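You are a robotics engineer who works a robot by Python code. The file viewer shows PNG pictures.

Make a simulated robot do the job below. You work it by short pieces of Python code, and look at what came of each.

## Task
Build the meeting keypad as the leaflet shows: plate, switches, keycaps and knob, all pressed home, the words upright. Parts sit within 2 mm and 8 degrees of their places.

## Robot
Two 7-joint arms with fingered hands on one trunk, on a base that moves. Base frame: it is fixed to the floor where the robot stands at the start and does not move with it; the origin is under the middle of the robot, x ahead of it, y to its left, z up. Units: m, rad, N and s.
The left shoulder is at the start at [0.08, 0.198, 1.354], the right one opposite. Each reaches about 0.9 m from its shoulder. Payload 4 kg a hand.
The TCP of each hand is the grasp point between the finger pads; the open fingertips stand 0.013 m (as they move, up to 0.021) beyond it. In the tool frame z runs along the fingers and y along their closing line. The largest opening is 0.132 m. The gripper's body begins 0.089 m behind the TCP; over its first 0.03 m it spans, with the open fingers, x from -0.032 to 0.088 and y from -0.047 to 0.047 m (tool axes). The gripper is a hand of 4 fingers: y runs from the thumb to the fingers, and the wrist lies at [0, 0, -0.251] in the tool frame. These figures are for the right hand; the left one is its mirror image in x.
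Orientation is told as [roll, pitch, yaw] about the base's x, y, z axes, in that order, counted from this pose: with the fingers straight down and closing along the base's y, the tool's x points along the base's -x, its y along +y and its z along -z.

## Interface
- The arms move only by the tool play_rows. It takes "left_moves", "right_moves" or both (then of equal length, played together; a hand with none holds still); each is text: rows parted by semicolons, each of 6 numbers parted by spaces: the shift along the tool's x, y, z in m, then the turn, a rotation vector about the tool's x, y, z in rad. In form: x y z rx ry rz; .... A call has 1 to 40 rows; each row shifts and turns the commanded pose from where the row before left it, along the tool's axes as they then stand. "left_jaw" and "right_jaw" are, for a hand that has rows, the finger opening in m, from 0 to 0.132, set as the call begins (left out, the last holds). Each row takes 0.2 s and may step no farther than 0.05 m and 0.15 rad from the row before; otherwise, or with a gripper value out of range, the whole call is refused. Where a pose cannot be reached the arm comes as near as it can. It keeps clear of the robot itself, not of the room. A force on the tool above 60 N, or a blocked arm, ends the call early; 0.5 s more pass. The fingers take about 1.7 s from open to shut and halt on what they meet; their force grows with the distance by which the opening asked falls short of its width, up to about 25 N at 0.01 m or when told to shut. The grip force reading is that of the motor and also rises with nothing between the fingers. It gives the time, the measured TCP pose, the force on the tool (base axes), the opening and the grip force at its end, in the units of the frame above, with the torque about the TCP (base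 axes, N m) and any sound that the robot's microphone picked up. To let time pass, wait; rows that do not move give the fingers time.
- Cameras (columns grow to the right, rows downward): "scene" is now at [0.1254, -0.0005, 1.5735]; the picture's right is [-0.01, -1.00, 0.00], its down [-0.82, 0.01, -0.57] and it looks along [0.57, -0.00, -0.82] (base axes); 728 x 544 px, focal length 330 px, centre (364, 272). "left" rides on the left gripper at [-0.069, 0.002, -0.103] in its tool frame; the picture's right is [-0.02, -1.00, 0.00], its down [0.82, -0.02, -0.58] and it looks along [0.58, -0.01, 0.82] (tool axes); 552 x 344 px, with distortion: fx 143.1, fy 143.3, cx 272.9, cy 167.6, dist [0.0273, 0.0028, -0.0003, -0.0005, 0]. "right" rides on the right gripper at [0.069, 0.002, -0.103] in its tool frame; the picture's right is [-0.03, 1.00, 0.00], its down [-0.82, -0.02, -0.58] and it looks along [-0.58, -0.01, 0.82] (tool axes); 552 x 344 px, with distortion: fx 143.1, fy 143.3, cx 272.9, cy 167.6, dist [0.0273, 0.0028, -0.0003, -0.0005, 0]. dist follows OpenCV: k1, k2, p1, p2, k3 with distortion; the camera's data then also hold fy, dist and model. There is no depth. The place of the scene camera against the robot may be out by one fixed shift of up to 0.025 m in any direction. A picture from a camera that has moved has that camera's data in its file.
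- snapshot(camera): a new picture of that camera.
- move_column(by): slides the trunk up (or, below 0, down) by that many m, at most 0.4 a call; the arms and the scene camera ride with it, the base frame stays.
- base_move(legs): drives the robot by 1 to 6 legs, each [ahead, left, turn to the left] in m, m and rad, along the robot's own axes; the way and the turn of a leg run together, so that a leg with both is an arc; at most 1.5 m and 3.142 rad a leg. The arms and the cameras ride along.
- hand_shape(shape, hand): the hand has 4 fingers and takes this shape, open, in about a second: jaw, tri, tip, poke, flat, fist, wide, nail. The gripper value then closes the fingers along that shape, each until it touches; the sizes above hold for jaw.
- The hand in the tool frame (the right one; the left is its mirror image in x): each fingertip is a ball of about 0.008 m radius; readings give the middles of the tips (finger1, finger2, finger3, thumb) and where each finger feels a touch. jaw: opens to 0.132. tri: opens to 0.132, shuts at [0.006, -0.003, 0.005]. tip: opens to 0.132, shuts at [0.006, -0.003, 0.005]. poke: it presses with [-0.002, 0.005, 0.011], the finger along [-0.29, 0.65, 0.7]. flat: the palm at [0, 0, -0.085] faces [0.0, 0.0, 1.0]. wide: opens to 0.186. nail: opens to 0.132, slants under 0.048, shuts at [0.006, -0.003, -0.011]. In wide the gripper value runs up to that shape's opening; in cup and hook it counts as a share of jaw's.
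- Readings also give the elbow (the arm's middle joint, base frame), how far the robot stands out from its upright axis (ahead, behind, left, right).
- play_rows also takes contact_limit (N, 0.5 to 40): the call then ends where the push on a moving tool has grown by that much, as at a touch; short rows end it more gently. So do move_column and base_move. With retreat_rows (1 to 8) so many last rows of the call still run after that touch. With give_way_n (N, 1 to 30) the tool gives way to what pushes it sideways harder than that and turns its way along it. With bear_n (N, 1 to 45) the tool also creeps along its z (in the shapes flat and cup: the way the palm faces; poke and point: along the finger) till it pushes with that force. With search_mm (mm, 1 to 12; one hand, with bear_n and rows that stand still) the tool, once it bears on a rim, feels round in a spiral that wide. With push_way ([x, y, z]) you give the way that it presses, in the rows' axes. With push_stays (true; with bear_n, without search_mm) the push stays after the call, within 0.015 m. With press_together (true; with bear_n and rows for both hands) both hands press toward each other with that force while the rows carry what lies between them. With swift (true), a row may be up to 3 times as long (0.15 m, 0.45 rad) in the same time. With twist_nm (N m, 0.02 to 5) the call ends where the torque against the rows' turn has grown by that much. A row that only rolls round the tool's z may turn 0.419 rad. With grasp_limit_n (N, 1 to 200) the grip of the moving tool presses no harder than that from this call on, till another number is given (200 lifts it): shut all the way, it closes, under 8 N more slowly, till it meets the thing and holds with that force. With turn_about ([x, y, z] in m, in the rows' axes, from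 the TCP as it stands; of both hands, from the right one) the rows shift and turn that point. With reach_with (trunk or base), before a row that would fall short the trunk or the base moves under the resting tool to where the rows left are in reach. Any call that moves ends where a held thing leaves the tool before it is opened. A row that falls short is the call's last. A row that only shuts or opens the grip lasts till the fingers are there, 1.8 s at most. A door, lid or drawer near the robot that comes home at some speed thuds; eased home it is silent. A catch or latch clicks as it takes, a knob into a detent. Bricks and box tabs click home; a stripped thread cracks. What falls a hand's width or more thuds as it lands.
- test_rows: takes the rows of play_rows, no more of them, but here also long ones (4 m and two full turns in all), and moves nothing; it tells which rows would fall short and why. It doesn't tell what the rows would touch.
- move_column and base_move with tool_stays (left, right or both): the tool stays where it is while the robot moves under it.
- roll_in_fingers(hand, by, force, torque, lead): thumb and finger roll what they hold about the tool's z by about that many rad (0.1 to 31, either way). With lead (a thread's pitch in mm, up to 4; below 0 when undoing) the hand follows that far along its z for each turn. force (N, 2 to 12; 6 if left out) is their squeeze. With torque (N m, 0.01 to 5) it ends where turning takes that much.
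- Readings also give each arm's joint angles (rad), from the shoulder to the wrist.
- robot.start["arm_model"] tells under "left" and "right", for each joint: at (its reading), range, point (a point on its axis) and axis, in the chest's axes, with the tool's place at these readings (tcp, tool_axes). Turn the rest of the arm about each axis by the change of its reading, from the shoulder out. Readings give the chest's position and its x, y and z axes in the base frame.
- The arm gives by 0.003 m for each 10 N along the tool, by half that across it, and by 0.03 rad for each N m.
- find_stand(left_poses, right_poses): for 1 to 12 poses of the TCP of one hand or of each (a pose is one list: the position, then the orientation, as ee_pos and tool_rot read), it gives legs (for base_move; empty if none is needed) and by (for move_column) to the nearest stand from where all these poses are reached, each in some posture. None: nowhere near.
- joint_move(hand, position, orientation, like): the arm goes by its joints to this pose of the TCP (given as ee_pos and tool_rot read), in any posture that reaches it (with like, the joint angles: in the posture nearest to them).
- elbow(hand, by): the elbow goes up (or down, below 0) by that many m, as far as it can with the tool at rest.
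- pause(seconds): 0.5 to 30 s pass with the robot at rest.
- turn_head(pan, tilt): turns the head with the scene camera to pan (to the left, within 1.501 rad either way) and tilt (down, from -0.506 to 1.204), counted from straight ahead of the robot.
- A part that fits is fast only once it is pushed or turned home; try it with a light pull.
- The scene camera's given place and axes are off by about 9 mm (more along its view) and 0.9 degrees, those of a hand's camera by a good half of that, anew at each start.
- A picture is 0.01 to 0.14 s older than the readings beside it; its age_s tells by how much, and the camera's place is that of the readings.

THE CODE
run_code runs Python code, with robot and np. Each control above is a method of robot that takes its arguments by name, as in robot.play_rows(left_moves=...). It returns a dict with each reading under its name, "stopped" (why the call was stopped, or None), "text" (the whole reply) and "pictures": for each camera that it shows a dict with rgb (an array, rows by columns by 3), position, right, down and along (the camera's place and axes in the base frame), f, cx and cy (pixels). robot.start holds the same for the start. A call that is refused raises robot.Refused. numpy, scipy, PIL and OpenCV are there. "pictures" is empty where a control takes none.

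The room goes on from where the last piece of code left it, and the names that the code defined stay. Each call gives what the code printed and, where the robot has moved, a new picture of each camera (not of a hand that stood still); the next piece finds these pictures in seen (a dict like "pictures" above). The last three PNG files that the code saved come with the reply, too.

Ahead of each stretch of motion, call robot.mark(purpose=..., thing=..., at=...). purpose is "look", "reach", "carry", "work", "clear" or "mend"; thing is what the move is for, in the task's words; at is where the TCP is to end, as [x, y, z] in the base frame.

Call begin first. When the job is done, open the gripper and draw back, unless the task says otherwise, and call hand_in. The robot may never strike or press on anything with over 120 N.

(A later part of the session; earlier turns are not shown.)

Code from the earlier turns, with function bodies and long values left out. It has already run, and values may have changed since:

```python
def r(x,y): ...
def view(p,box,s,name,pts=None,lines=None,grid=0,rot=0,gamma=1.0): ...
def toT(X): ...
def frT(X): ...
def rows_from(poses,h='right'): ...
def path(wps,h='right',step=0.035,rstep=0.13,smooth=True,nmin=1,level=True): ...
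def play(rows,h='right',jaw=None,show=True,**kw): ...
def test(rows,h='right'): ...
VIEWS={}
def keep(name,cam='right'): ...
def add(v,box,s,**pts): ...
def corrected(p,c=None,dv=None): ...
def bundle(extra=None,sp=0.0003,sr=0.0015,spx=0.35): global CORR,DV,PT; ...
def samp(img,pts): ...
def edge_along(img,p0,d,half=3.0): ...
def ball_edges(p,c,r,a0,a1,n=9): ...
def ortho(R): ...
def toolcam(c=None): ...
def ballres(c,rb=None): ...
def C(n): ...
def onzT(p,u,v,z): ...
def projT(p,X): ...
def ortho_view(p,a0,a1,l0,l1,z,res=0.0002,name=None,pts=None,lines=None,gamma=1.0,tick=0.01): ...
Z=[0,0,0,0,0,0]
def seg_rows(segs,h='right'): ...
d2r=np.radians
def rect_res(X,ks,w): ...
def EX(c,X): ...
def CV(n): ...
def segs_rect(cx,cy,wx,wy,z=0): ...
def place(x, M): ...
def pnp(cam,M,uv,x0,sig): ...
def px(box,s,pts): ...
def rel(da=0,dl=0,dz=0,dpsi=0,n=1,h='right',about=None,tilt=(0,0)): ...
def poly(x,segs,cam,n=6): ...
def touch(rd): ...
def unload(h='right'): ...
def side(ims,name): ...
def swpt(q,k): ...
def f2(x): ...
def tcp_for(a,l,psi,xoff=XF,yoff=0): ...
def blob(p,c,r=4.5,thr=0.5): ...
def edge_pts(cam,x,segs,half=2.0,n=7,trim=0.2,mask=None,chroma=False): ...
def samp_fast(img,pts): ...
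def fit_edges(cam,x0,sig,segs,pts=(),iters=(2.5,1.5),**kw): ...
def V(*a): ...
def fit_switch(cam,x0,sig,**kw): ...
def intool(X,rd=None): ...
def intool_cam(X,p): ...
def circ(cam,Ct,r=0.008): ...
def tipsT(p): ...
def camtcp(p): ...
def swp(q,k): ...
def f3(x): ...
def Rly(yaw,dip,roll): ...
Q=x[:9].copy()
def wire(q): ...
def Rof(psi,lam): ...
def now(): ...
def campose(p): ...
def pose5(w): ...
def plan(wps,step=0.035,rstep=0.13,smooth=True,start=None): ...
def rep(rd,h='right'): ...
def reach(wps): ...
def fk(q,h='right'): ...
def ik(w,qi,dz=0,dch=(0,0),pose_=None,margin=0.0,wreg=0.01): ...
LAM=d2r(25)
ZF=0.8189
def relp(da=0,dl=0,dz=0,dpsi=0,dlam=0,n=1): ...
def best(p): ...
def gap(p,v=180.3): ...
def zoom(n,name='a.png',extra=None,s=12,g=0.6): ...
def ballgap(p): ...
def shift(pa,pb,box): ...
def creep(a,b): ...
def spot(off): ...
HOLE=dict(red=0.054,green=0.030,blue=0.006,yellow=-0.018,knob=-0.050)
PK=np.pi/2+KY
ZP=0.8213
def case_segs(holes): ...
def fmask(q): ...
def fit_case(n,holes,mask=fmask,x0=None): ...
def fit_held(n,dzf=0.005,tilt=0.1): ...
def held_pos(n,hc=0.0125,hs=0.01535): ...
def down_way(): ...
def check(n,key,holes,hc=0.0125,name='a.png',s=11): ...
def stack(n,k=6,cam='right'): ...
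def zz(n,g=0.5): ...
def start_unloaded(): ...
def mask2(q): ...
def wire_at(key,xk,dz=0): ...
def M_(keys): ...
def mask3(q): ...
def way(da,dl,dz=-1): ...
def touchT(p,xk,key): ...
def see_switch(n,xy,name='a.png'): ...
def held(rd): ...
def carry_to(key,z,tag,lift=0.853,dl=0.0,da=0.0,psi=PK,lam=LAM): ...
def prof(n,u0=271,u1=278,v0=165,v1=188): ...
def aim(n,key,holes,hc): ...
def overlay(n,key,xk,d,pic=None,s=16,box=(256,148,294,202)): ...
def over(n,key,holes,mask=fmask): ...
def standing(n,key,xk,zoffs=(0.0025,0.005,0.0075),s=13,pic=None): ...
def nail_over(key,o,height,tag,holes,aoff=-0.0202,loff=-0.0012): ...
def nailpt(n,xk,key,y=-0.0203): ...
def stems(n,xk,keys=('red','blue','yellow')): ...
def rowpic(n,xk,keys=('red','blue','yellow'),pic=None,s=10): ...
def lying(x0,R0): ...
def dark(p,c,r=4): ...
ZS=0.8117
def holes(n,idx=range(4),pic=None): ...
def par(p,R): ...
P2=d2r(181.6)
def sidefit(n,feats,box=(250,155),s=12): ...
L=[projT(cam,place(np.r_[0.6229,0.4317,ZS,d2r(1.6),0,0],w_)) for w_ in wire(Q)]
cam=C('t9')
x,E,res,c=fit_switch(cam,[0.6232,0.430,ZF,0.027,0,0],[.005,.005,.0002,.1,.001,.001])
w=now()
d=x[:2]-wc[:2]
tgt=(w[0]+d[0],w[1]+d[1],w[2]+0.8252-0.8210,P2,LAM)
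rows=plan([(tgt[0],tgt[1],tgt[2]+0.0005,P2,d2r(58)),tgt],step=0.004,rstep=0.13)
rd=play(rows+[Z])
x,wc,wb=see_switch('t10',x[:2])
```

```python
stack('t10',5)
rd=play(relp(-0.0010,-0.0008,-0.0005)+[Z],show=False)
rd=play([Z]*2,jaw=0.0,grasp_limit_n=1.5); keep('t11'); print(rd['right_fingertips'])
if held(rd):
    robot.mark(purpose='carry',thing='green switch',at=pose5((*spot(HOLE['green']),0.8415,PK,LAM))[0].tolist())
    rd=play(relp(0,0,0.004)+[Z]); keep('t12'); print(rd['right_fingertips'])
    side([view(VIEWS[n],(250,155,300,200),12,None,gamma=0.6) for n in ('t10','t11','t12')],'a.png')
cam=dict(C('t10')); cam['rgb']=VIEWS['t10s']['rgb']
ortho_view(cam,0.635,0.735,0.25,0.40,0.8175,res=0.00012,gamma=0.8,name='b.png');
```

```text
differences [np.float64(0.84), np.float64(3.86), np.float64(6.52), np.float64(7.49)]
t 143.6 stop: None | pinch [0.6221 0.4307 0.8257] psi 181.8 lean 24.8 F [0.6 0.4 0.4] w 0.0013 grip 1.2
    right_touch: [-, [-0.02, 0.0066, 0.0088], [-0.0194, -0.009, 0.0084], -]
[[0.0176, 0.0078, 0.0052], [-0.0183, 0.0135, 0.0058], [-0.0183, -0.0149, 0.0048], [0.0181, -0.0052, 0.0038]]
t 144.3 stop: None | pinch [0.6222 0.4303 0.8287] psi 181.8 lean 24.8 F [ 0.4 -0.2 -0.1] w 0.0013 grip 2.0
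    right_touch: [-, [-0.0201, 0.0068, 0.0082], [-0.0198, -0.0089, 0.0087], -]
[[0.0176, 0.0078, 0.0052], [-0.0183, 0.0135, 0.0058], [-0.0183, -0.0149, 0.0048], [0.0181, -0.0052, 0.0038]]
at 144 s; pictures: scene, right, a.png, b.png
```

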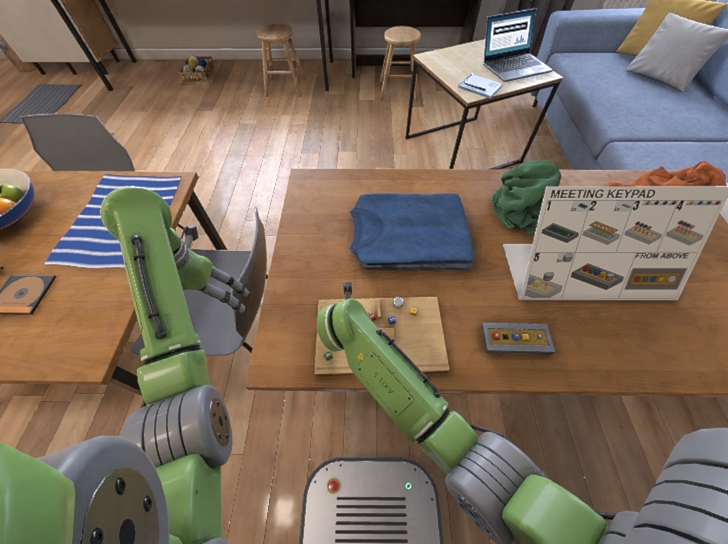

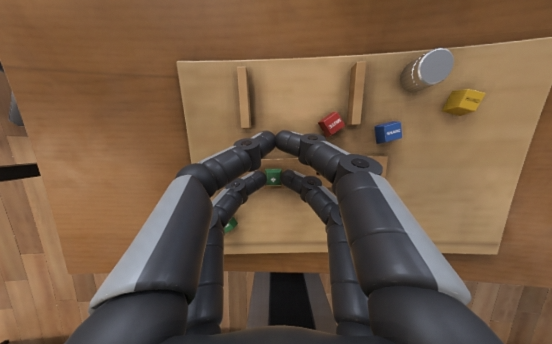

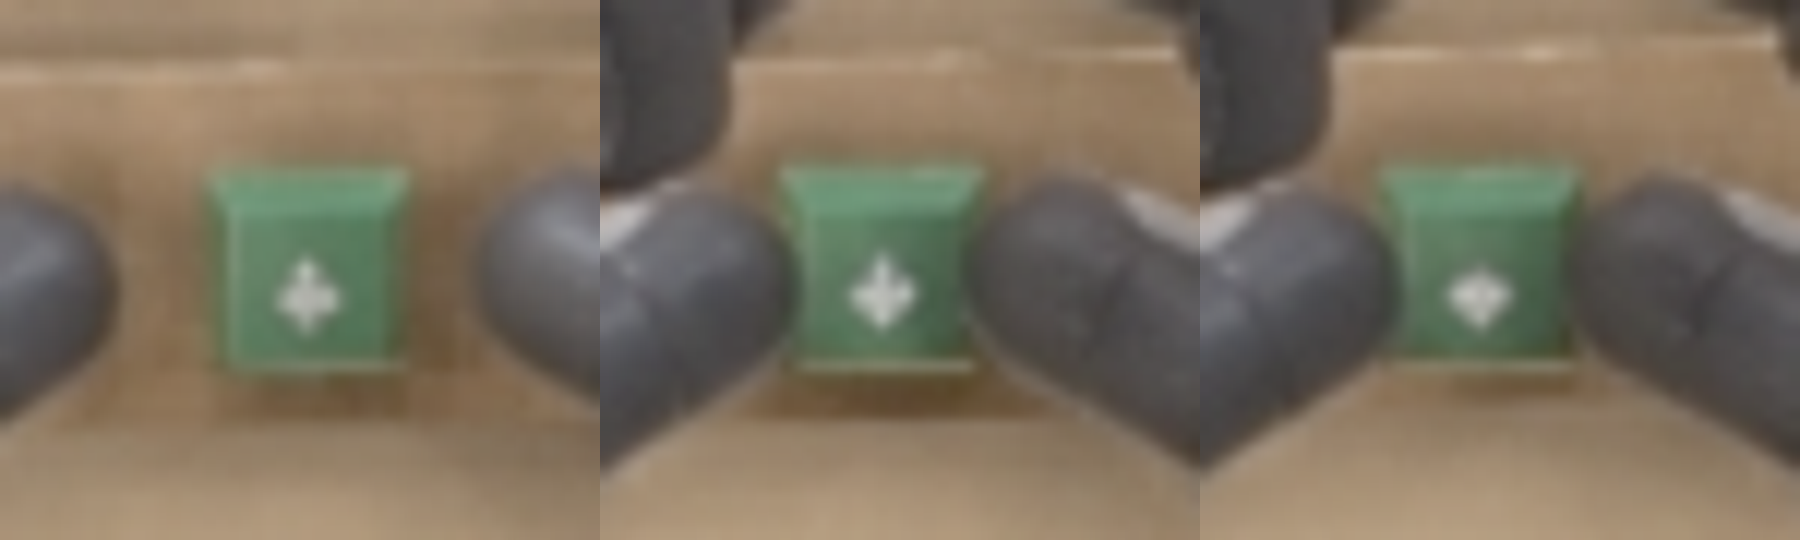

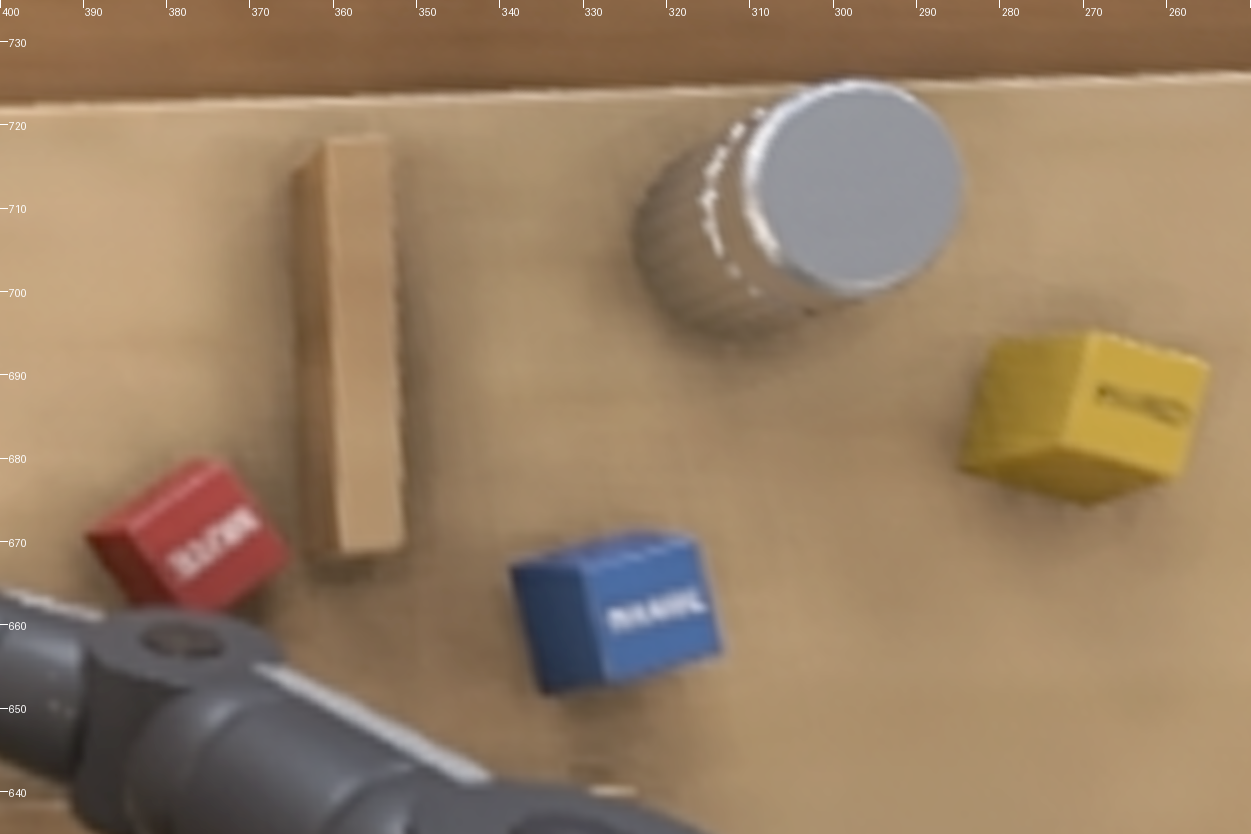

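```python
w=now(); h=spot(HOLE['green'])
rows=plan([(w[0],w[1]-0.002,0.842,w[3]-d2r(3),w[4]),(w[0]-0.002,w[1]-0.04,0.853,w[3]-d2r(14),w[4]),(h[0],h[1]+0.04,0.856,PK,LAM),(h[0],h[1]+0.004,0.848,PK,LAM),(h[0],h[1],0.8415,PK,LAM)],step=0.026,rstep=0.12)
rd=play(rows+[Z]); keep('t13'); stack('t13',4)
d,xk=aim('t13','green',[],0.0132); stems('t13',xk,('red',))
side(overlay('t13','green',xk,d,pic='t13s',box=(256,140,294,215),s=13),'a.png')
```

```text
t 148.2 stop: None | pinch [0.6121 0.0489 0.841 ] psi 88.5 lean 24.9 F [ 0.1  0.3 -0.8] w 0.0013 grip 1.6
    right_touch: [-, [-0.0201, 0.0054, 0.0082], [-0.0195, -0.0089, 0.0084], -]
differences [np.float64(3.7), np.float64(9.02), np.float64(0.8)]
t13 pinch over hole (mm) [ 0.13 -0.36 19.74] yaw hand-case -0.1 case [0.6114 0.018  0.8213] -1.46
   stem [273.15 179.54] switch foot over hole (mm) [1.17 0.55 6.54]
stems off (mm) {'red': array([0.18, 0.03])}
at 148 s; pictures: scene, right, a.png
```

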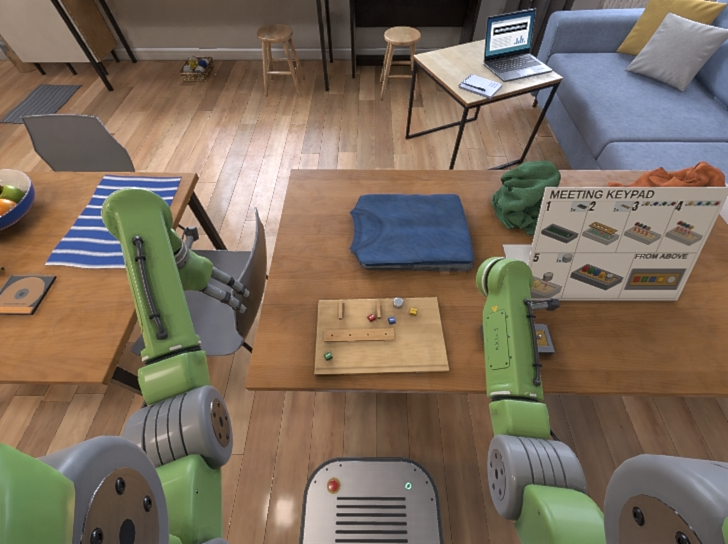

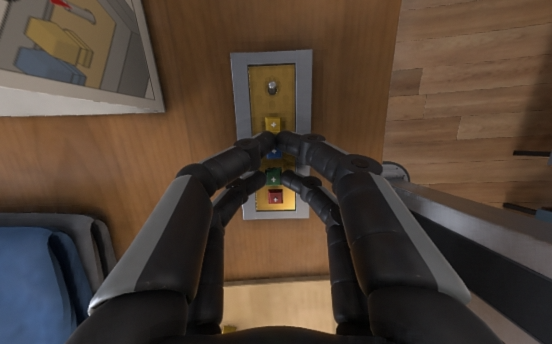

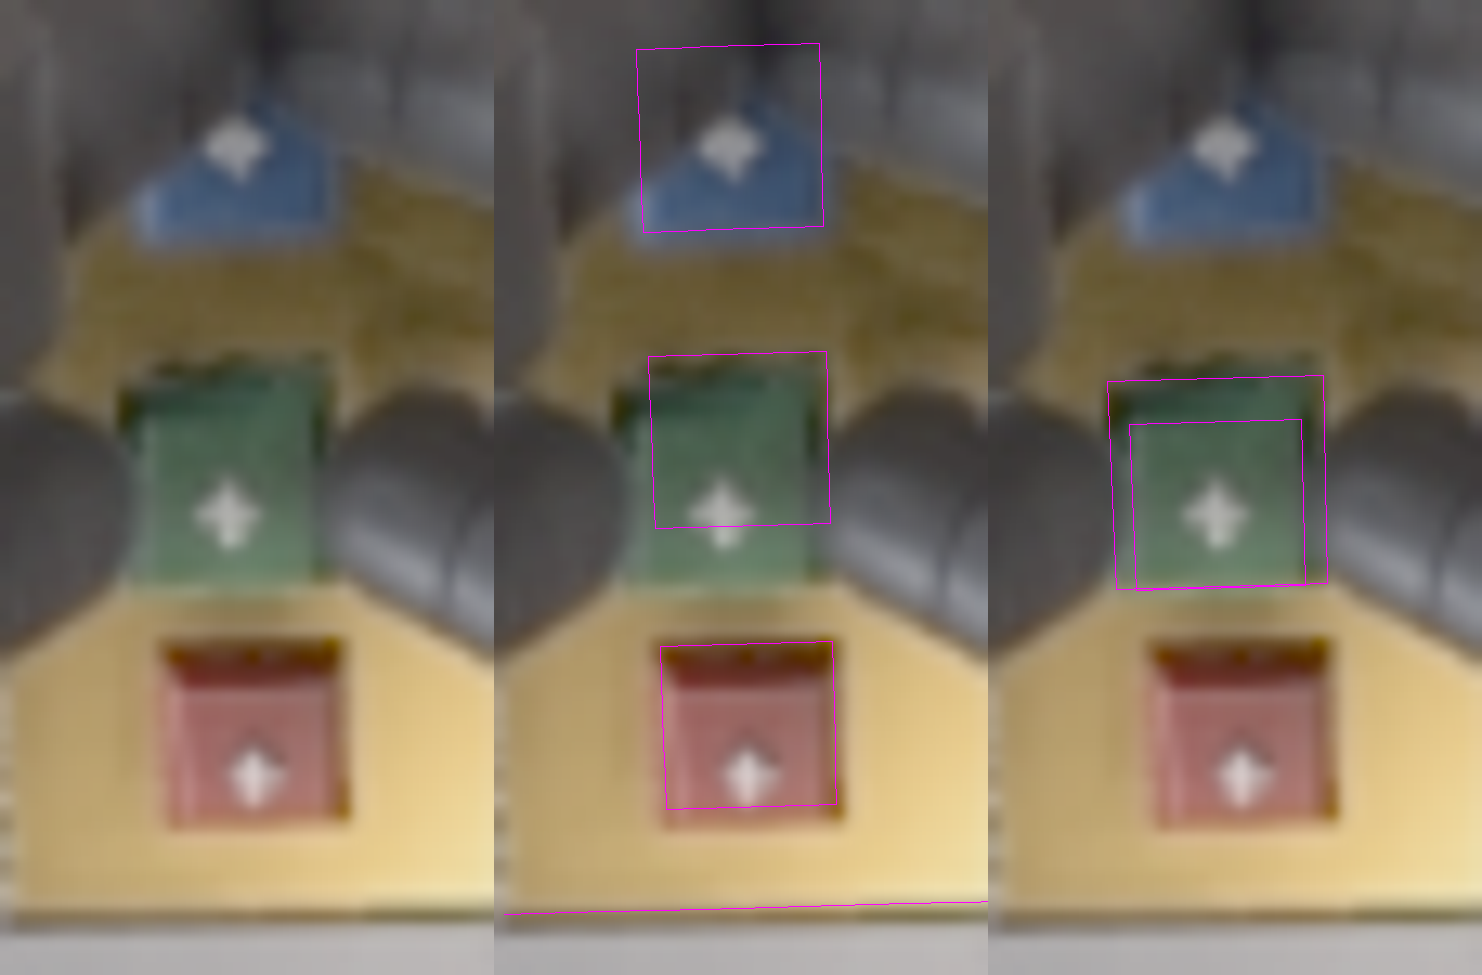

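```python
rd=play(plan([tuple(now()+[-0.0013,-0.0006,-0.0025,0,0]),tuple(now()+[-0.0013,-0.0006,-0.0048,0,0])],step=0.003,smooth=False)+[Z,Z]); keep('t14'); print(rd.get('right_mean force'))
d,xk=aim('t14','green',[],0.0132); stems('t14',xk,('red',))
side(overlay('t14','green',xk,d,box=(256,140,294,215),s=13),'a.png')
```

```text
t 149.7 stop: None | pinch [0.6114 0.0479 0.8355] psi 88.3 lean 25.0 F [0.4 0.1 1.9] w 0.0016 grip 1.5
    right_touch: [-, [-0.0195, 0.0063, 0.0083], [-0.0199, -0.0091, 0.0081], -]
[0.41, -0.32, 0.81]
t14 pinch over hole (mm) [-1.65 -1.05 15.06] yaw hand-case 0.0 case [0.6119 0.0194 0.8221] -1.58
   stem [273.05 179.44] switch foot over hole (mm) [-0.5  -0.24  1.86]
stems off (mm) {'red': array([-0.07,  0.08])}
at 150 s; pictures: scene, right, a.png
```

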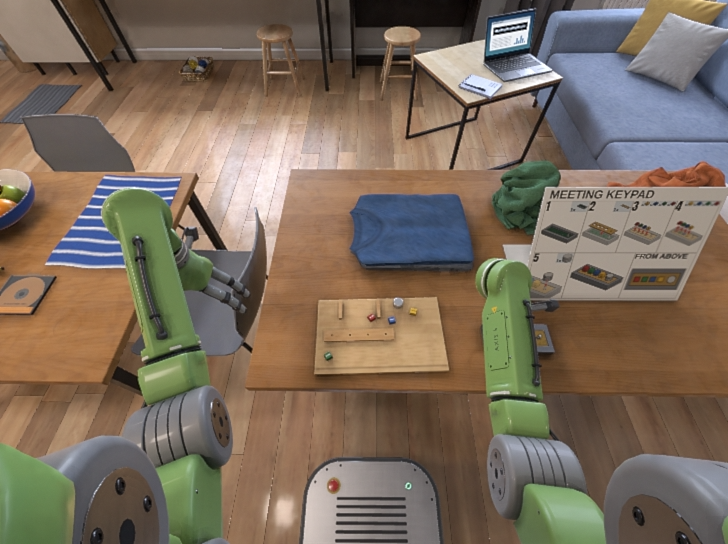

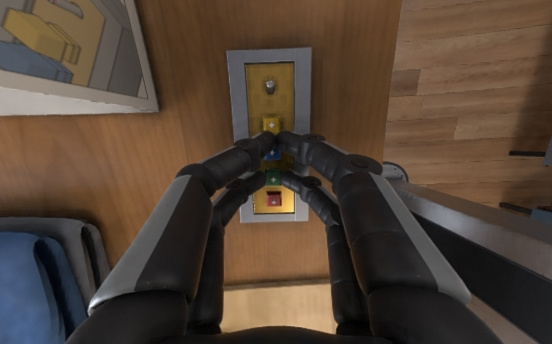

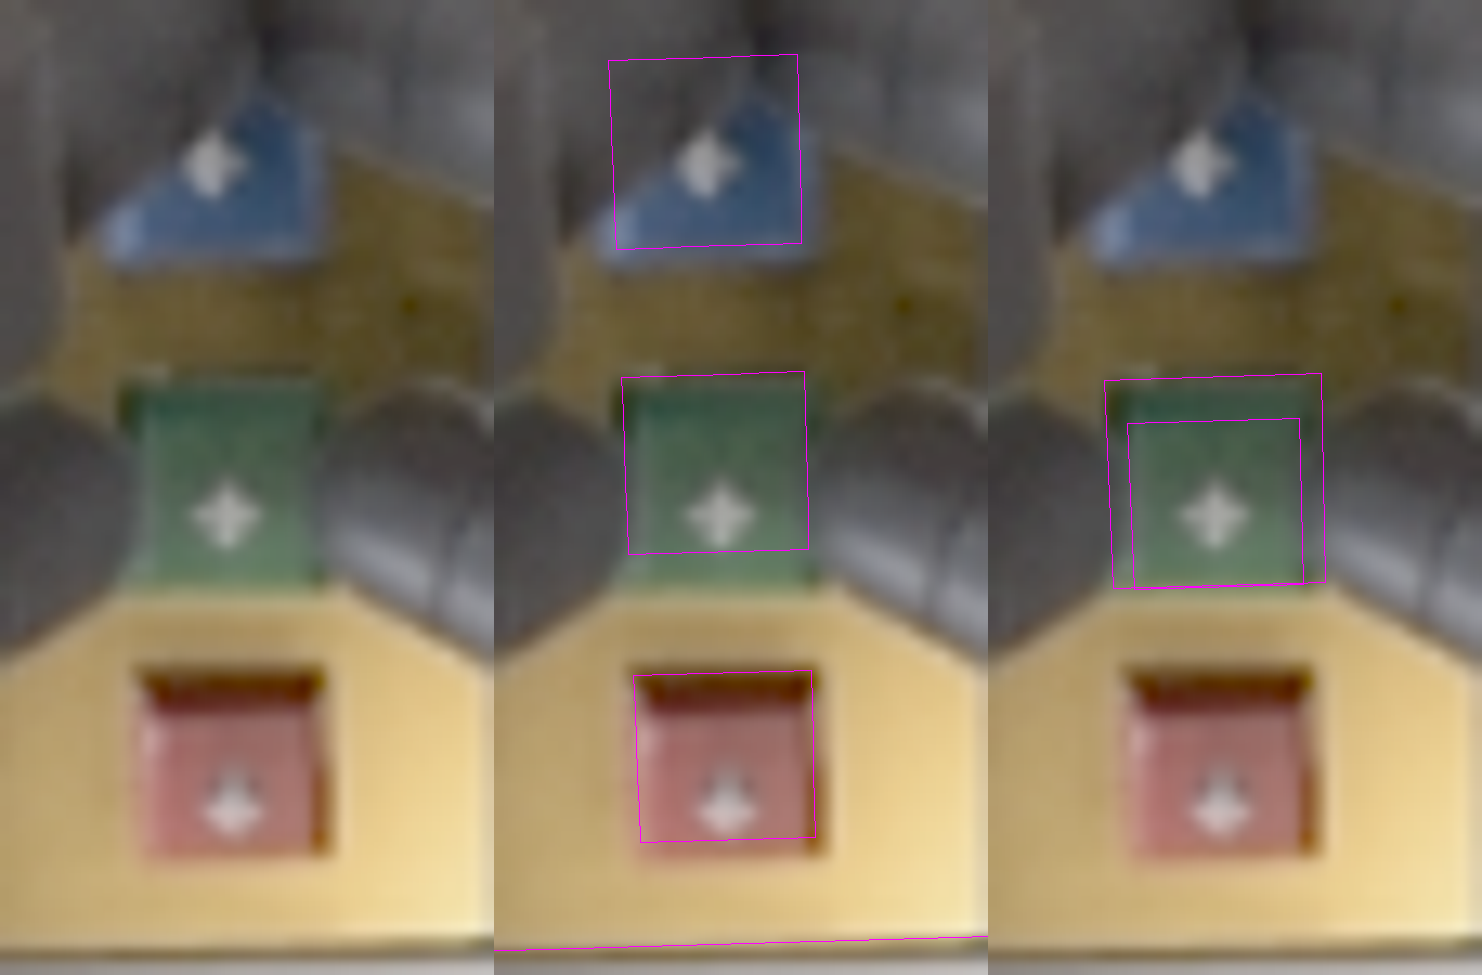

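```python
w=now(); robot.mark(purpose='clear',thing='green switch',at=pose5([w[0]+0.0004,w[1],w[2]-0.0003,w[3],w[4]])[0].tolist())
rd=play(relp(0.0004,0.0001,-0.0003)+[Z,Z],jaw=0.026); keep('t15')
o,xk,w=over('t15','green',[],mask3); stems('t15',xk)
side(standing('t15','green',xk),'a.png')
```

```text
t 151.1 stop: None | pinch [0.6116 0.0474 0.8359] psi 88.4 lean 25.0 F [0.3 0.4 0. ] w 0.0263 grip 0.0
t15 pinch over hole (mm) [-1.87 -0.76 14.54] yaw hand-case 0.1 case [0.612  0.0193 0.8221] -1.62
stems off (mm) {'red': array([-0.1 ,  0.12]), 'blue': array([-0.07, -0.07]), 'yellow': array([-0.45, -0.13])}
flange top 2.5 over plate: stem off (mm) [-0.25  1.71]
flange top 5.0 over plate: stem off (mm) [-0.3   1.04]
flange top 7.5 over plate: stem off (mm) [-0.34  0.36]
at 151 s; pictures: scene, right, a.png
```

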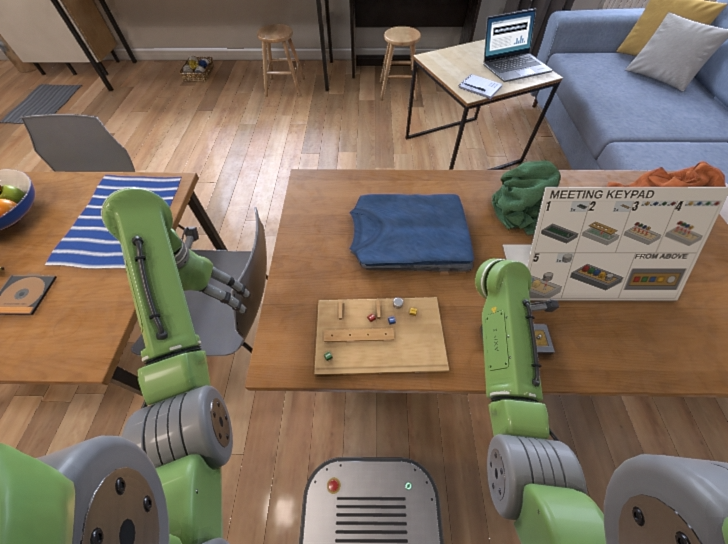

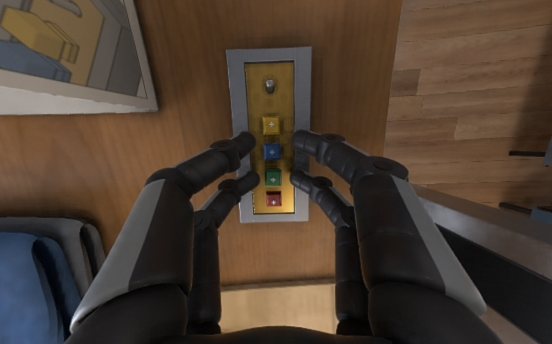

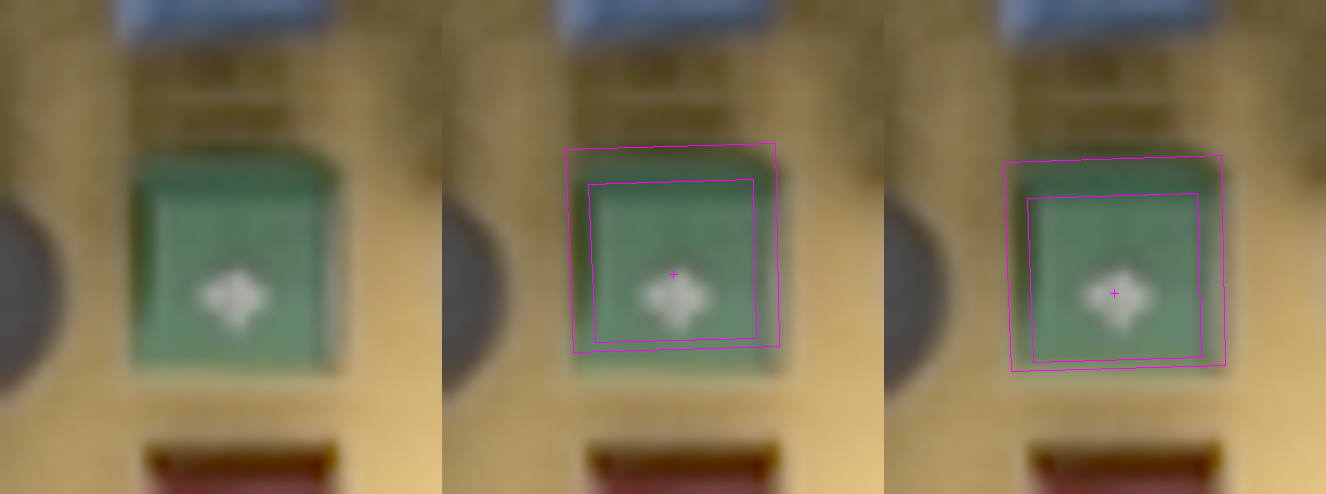

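```python
for n in ['b12','b13','b14','b15','b16','b17','b18','b19','b20','b21','s9','s10','s11','s12','y9','y10','y12','y14']:
    r_=VIEWS[n]['rd']; w_=par(*campose(VIEWS[n])); k='blue' if n[0]=='b' else 'red' if n[0]=='s' or n=='y14' else 'yellow'
    print(n,np.round((w_[:3]-V(*spot(HOLE[k]),ZP))*1000,1),'F',np.round(toT(r_['right_force']),1),'grip',r_['right_finger_force'],np.round(np.array(r_['right_fingertips'])[1:3,1]*1000,1),r_.get('right_touch'),[l for l in r_['text'].split('\n') if 'heard' in l])
side([view(VIEWS[n],(250,150,300,205),6,None,gamma=0.55) for n in ['b14','b15','b16','b17','b18','b19']],'a.png')
```

```text
b12 [ 0.5  0.8 14.2] F [0.1 0.5 1.6] grip 1.5 [ 12.3 -12.7] [None, [-0.0195, 0.0085, 0.0076], [-0.0191, -0.0074, 0.0073], None] []
b13 [ 0.1  0.9 13.6] F [ 0.2 -0.4  0.8] grip 1.7 [ 14.4 -12.7] [None, [-0.0198, 0.0068, 0.0083], [-0.0194, -0.0075, 0.0086], None] []
b14 [ 0.2 -0.2 13.3] F [-0.3  0.1  0.4] grip 1.5 [ 14.4 -12.7] [None, [-0.0205, 0.0081, 0.0081], [-0.02, -0.0073, 0.0073], None] []
b15 [-0.5 -0.5 13.5] F [-0.   0.4 -0.1] grip 0.1 [ 18.1 -19.3] None []
b16 [ 1.3  2.5 20. ] F [-3.4 -0.2 15.4] grip 4.8 [ 3.2 -7.9] [None, [-0.0211, -0.0003, 0.0106], [-0.023, -0.0058, 0.0141], None] []
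b17 [ 2.2 -0.  17. ] F [-3.  -1.3 23.3] grip 11.4 [ 3.2 -7.9] [None, [-0.0217, 0.0008, 0.0114], [-0.0233, -0.0056, 0.0144], None] []
b18 [  3.4 100.8  28.2] F [ 1.   0.7 -0.7] grip 0.1 [ 21.5 -21. ] None []
b19 [17.7 -4.5 30.1] F [ 1.  -0.1  0.1] grip 0.1 [ 21.5 -21. ] None []
b20 [19.  -5.4 21.2] F [-0.7 -0.5  7.7] grip 0.0 [ 19.6 -21. ] [None, [-0.023, 0.0191, 0.0142], None, None] []
b21 [16.5 -4.2 16.3] F [-3.3 -1.4 16.9] grip 0.0 [ 20.9 -21. ] [None, [-0.0223, 0.0191, 0.0135], None, None] ['heard: snap']
s9 [ 0.4 -0.7 13. ] F [-1.7 -0.5  1.7] grip 1.5 [ 13.  -13.1] [None, [-0.0201, 0.0085, 0.009], [-0.0203, -0.007, 0.0076], None] []
s10 [ 0.5 -0.7 12.5] F [ 0.5 -0.5 -0.1] grip 0.1 [ 20.3 -21.4] None []
s11 [-21.3  -0.4  33.2] F [ 0.2 -0.1  0.7] grip 0.0 [ 20.3 -21.4] None []
s12 [-21.5   0.4  19.9] F [-3.7 -1.  14.7] grip 0.1 [ 20.3 -20.8] [None, None, [-0.0227, -0.0197, 0.0136], None] ['heard: snap']
y9 [-20.5  -1.9  31.9] F [-0.7 -0.6 -0.8] grip 0.1 [ 21.1 -21.7] None []
y10 [-18.6   0.4  13.9] F [-0.4  0.1  1.7] grip 0.0 [ 21.1 -31.5] [None, None, [-0.0232, -0.0323, 0.018], None] ['heard: snap']
y12 [ 0.3  0.2 16.3] F [-2.8 -1.8 16.1] grip 16.8 [ 8.  -3.2] [None, [-0.0233, 0.007, 0.0148], [-0.0213, -0.0018, 0.0118], None] []
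y14 [ 0.8  1.3 16.9] F [-2.6 -0.8 16. ] grip 25.4 [ 4.2 -3.8] None []
at 151 s; pictures: a.png
```

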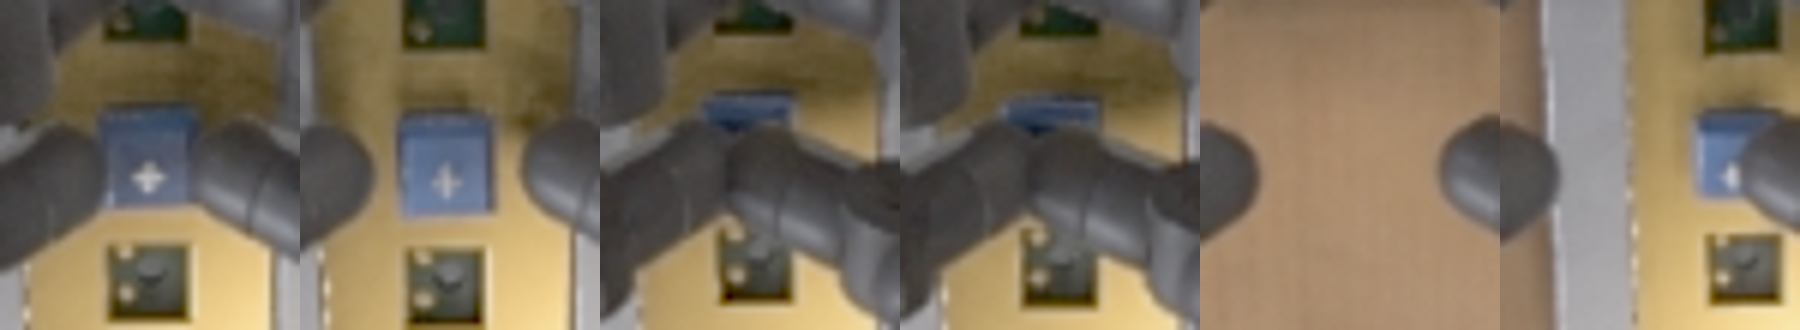

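```python
w=now(); robot.mark(purpose='work',thing='green switch',at=pose5([w[0]+0.0015,w[1],w[2]+0.003,w[3],w[4]])[0].tolist())
rd=play(relp(0.0015,-0.0001,0.0122,n=2),show=False)
rd=play([Z]*2,jaw=0.0,grasp_limit_n=200); keep('t16'); print(rd['right_fingertips'])
o,xk,w=over('t16','green',[],fmask); stems('t16',xk,('red',))
side(standing('t16','green',xk),'a.png')
```

```text
t 153.5 stop: None | pinch [0.6132 0.0476 0.8488] psi 88.4 lean 25.0 F [-0.9  0.5  0.4] w 0.0 grip 24.7
[[0.0179, 0.0058, 0.0047], [-0.0183, 0.0048, 0.0057], [-0.0186, -0.0052, 0.0056], [0.0185, -0.0042, 0.0044]]
t16 pinch over hole (mm) [ 0.45 -1.84 27.03] yaw hand-case -0.0 case [0.612  0.0188 0.8206] -1.58
stems off (mm) {'red': array([0.47, 0.06])}
flange top 2.5 over plate: stem off (mm) [5.78 0.56]
flange top 5.0 over plate: stem off (mm) [ 5.67 -0.06]
flange top 7.5 over plate: stem off (mm) [ 5.57 -0.68]
at 154 s; pictures: scene, right, a.png
```

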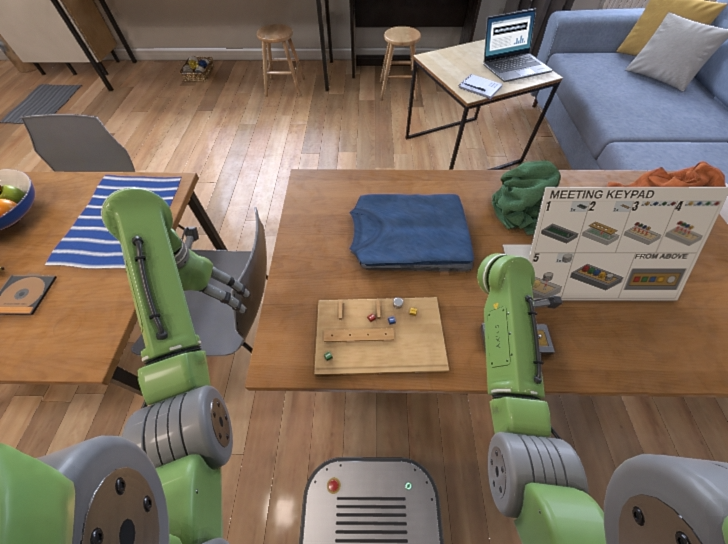

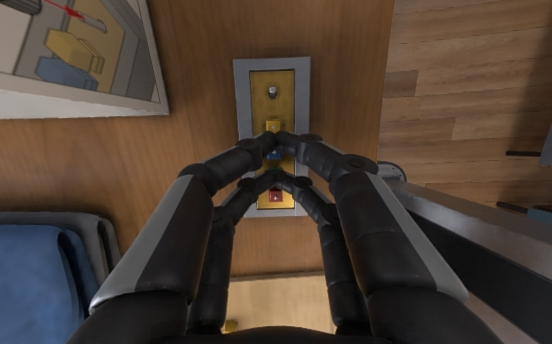

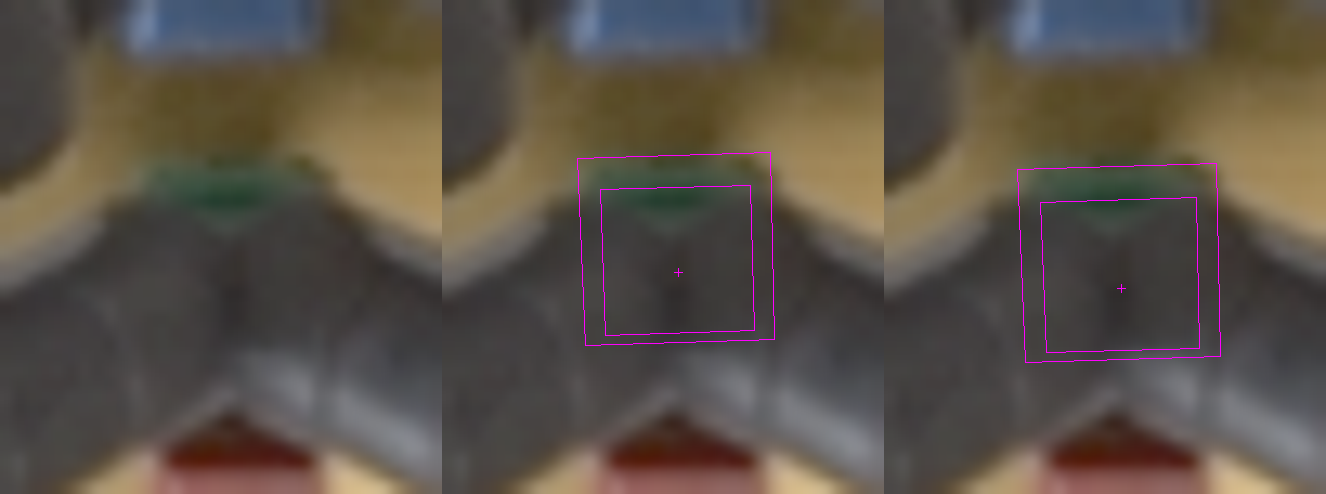

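```python
rd=play(relp(-0.0003,0.0009,0)+[Z]*9,bear_n=16,push_way=way(-0.1,-0.02)); keep('t17'); print(rd['right_fingertips'],rd.get('right_mean force'))
o,xk,w=over('t17','green',[],fmask); stems('t17',xk,('red',))
side(standing('t17','green',xk),'a.png')
```

```text
t 155.7 stop: None | pinch [0.6122 0.0468 0.8386] psi 88.6 lean 25.0 F [-2.9 -2.  15.4] w 0.0 grip 25.2
    heard: snap
[[0.0179, 0.0058, 0.0047], [-0.0186, 0.0045, 0.0036], [-0.0181, -0.0032, 0.0045], [0.0182, -0.0024, 0.0037]] [-1.66, -1.19, 12.21]
t17 pinch over hole (mm) [-0.01 -1.6  16.59] yaw hand-case -0.1 case [0.6124 0.0183 0.8212] -1.32
stems off (mm) {'red': array([ 0.39, -0.23])}
flange top 2.5 over plate: stem off (mm) [5.28 5.62]
flange top 5.0 over plate: stem off (mm) [5.15 4.86]
flange top 7.5 over plate: stem off (mm) [5.02 4.1 ]
at 156 s; pictures: scene, right, a.png
```

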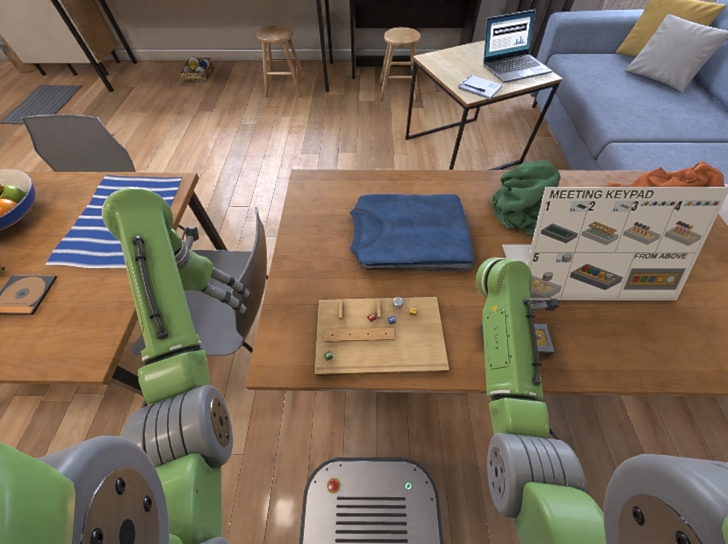

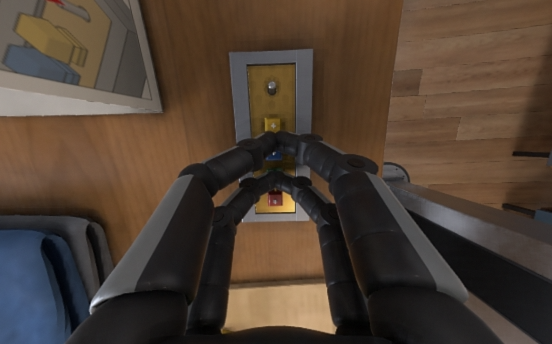

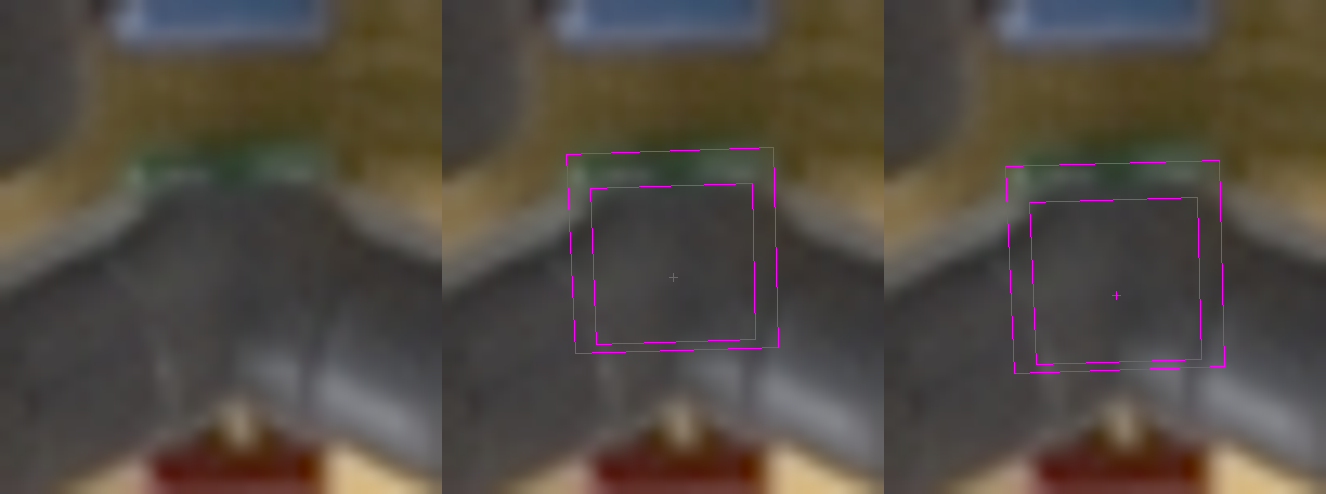

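```python
CAPS={'red':(0.670,0.377),'blue':(0.6634,0.3243),'yellow':(0.687,0.272),'green':(0.57,0.48)}
for key in ('blue','yellow','green'):
    c=V(*CAPS[key],0.8185); cand=[]
    for n,p in VIEWS.items():
        if n[0]=='l' or n in('r0',): continue
        try: cam=C(n)
        except Exception: continue
        v=toT(np.array(cam['position']))-c
        if (frT(c)-cam['position'])@cam['along']<0.02: continue
        uv=projT(cam,np.array([c,c+[0.001,0,0],c+[0,0.001,0]]))
        if not(8<uv[0,0]<544 and 6<uv[0,1]<338): continue
        col=p['rgb'][int(uv[0,1])-3:int(uv[0,1])+4,int(uv[0,0])-3:int(uv[0,0])+4].reshape(-1,3).mean(0)
        ok={'blue':col[2]>col[0]+20,'yellow':col[0]>col[2]+70 and col[1]>0.75*col[0],'green':col[1]>col[0]+12}[key]
        if ok: cand.append((round(np.linalg.svd(uv[1:]-uv[0])[1].min(),2),n))
    cand.sort(reverse=True); print(key,cand[:8])
    side([ortho_view(C(n),c[0]-0.02,c[0]+0.02,c[1]-0.02,c[1]+0.02,c[2],res=0.0001,gamma=0.8) for _,n in cand[:4]],key+'.png')
```

```text
blue [(np.float64(1.47), 'r5'), (np.float64(1.46), 'r6'), (np.float64(1.37), 'r4'), (np.float64(1.26), 'y2'), (np.float64(1.24), 'y3'), (np.float64(1.23), 'y4'), (np.float64(1.2), 'r7'), (np.float64(1.14), 's3')]
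yellow [(np.float64(1.27), 's3'), (np.float64(1.27), 's2'), (np.float64(1.22), 's4'), (np.float64(1.18), 'b4'), (np.float64(1.18), 'b3'), (np.float64(1.17), 'b5'), (np.float64(1.16), 't11'), (np.float64(1.16), 's1')]
green [(np.float64(1.05), 'g6'), (np.float64(0.96), 'g8'), (np.float64(0.96), 'g7'), (np.float64(0.94), 'g1'), (np.float64(0.92), 'y2'), (np.float64(0.9), 't10s'), (np.float64(0.9), 't10'), (np.float64(0.84), 'y1')]
at 156 s; pictures: blue.png, yellow.png, green.png
```

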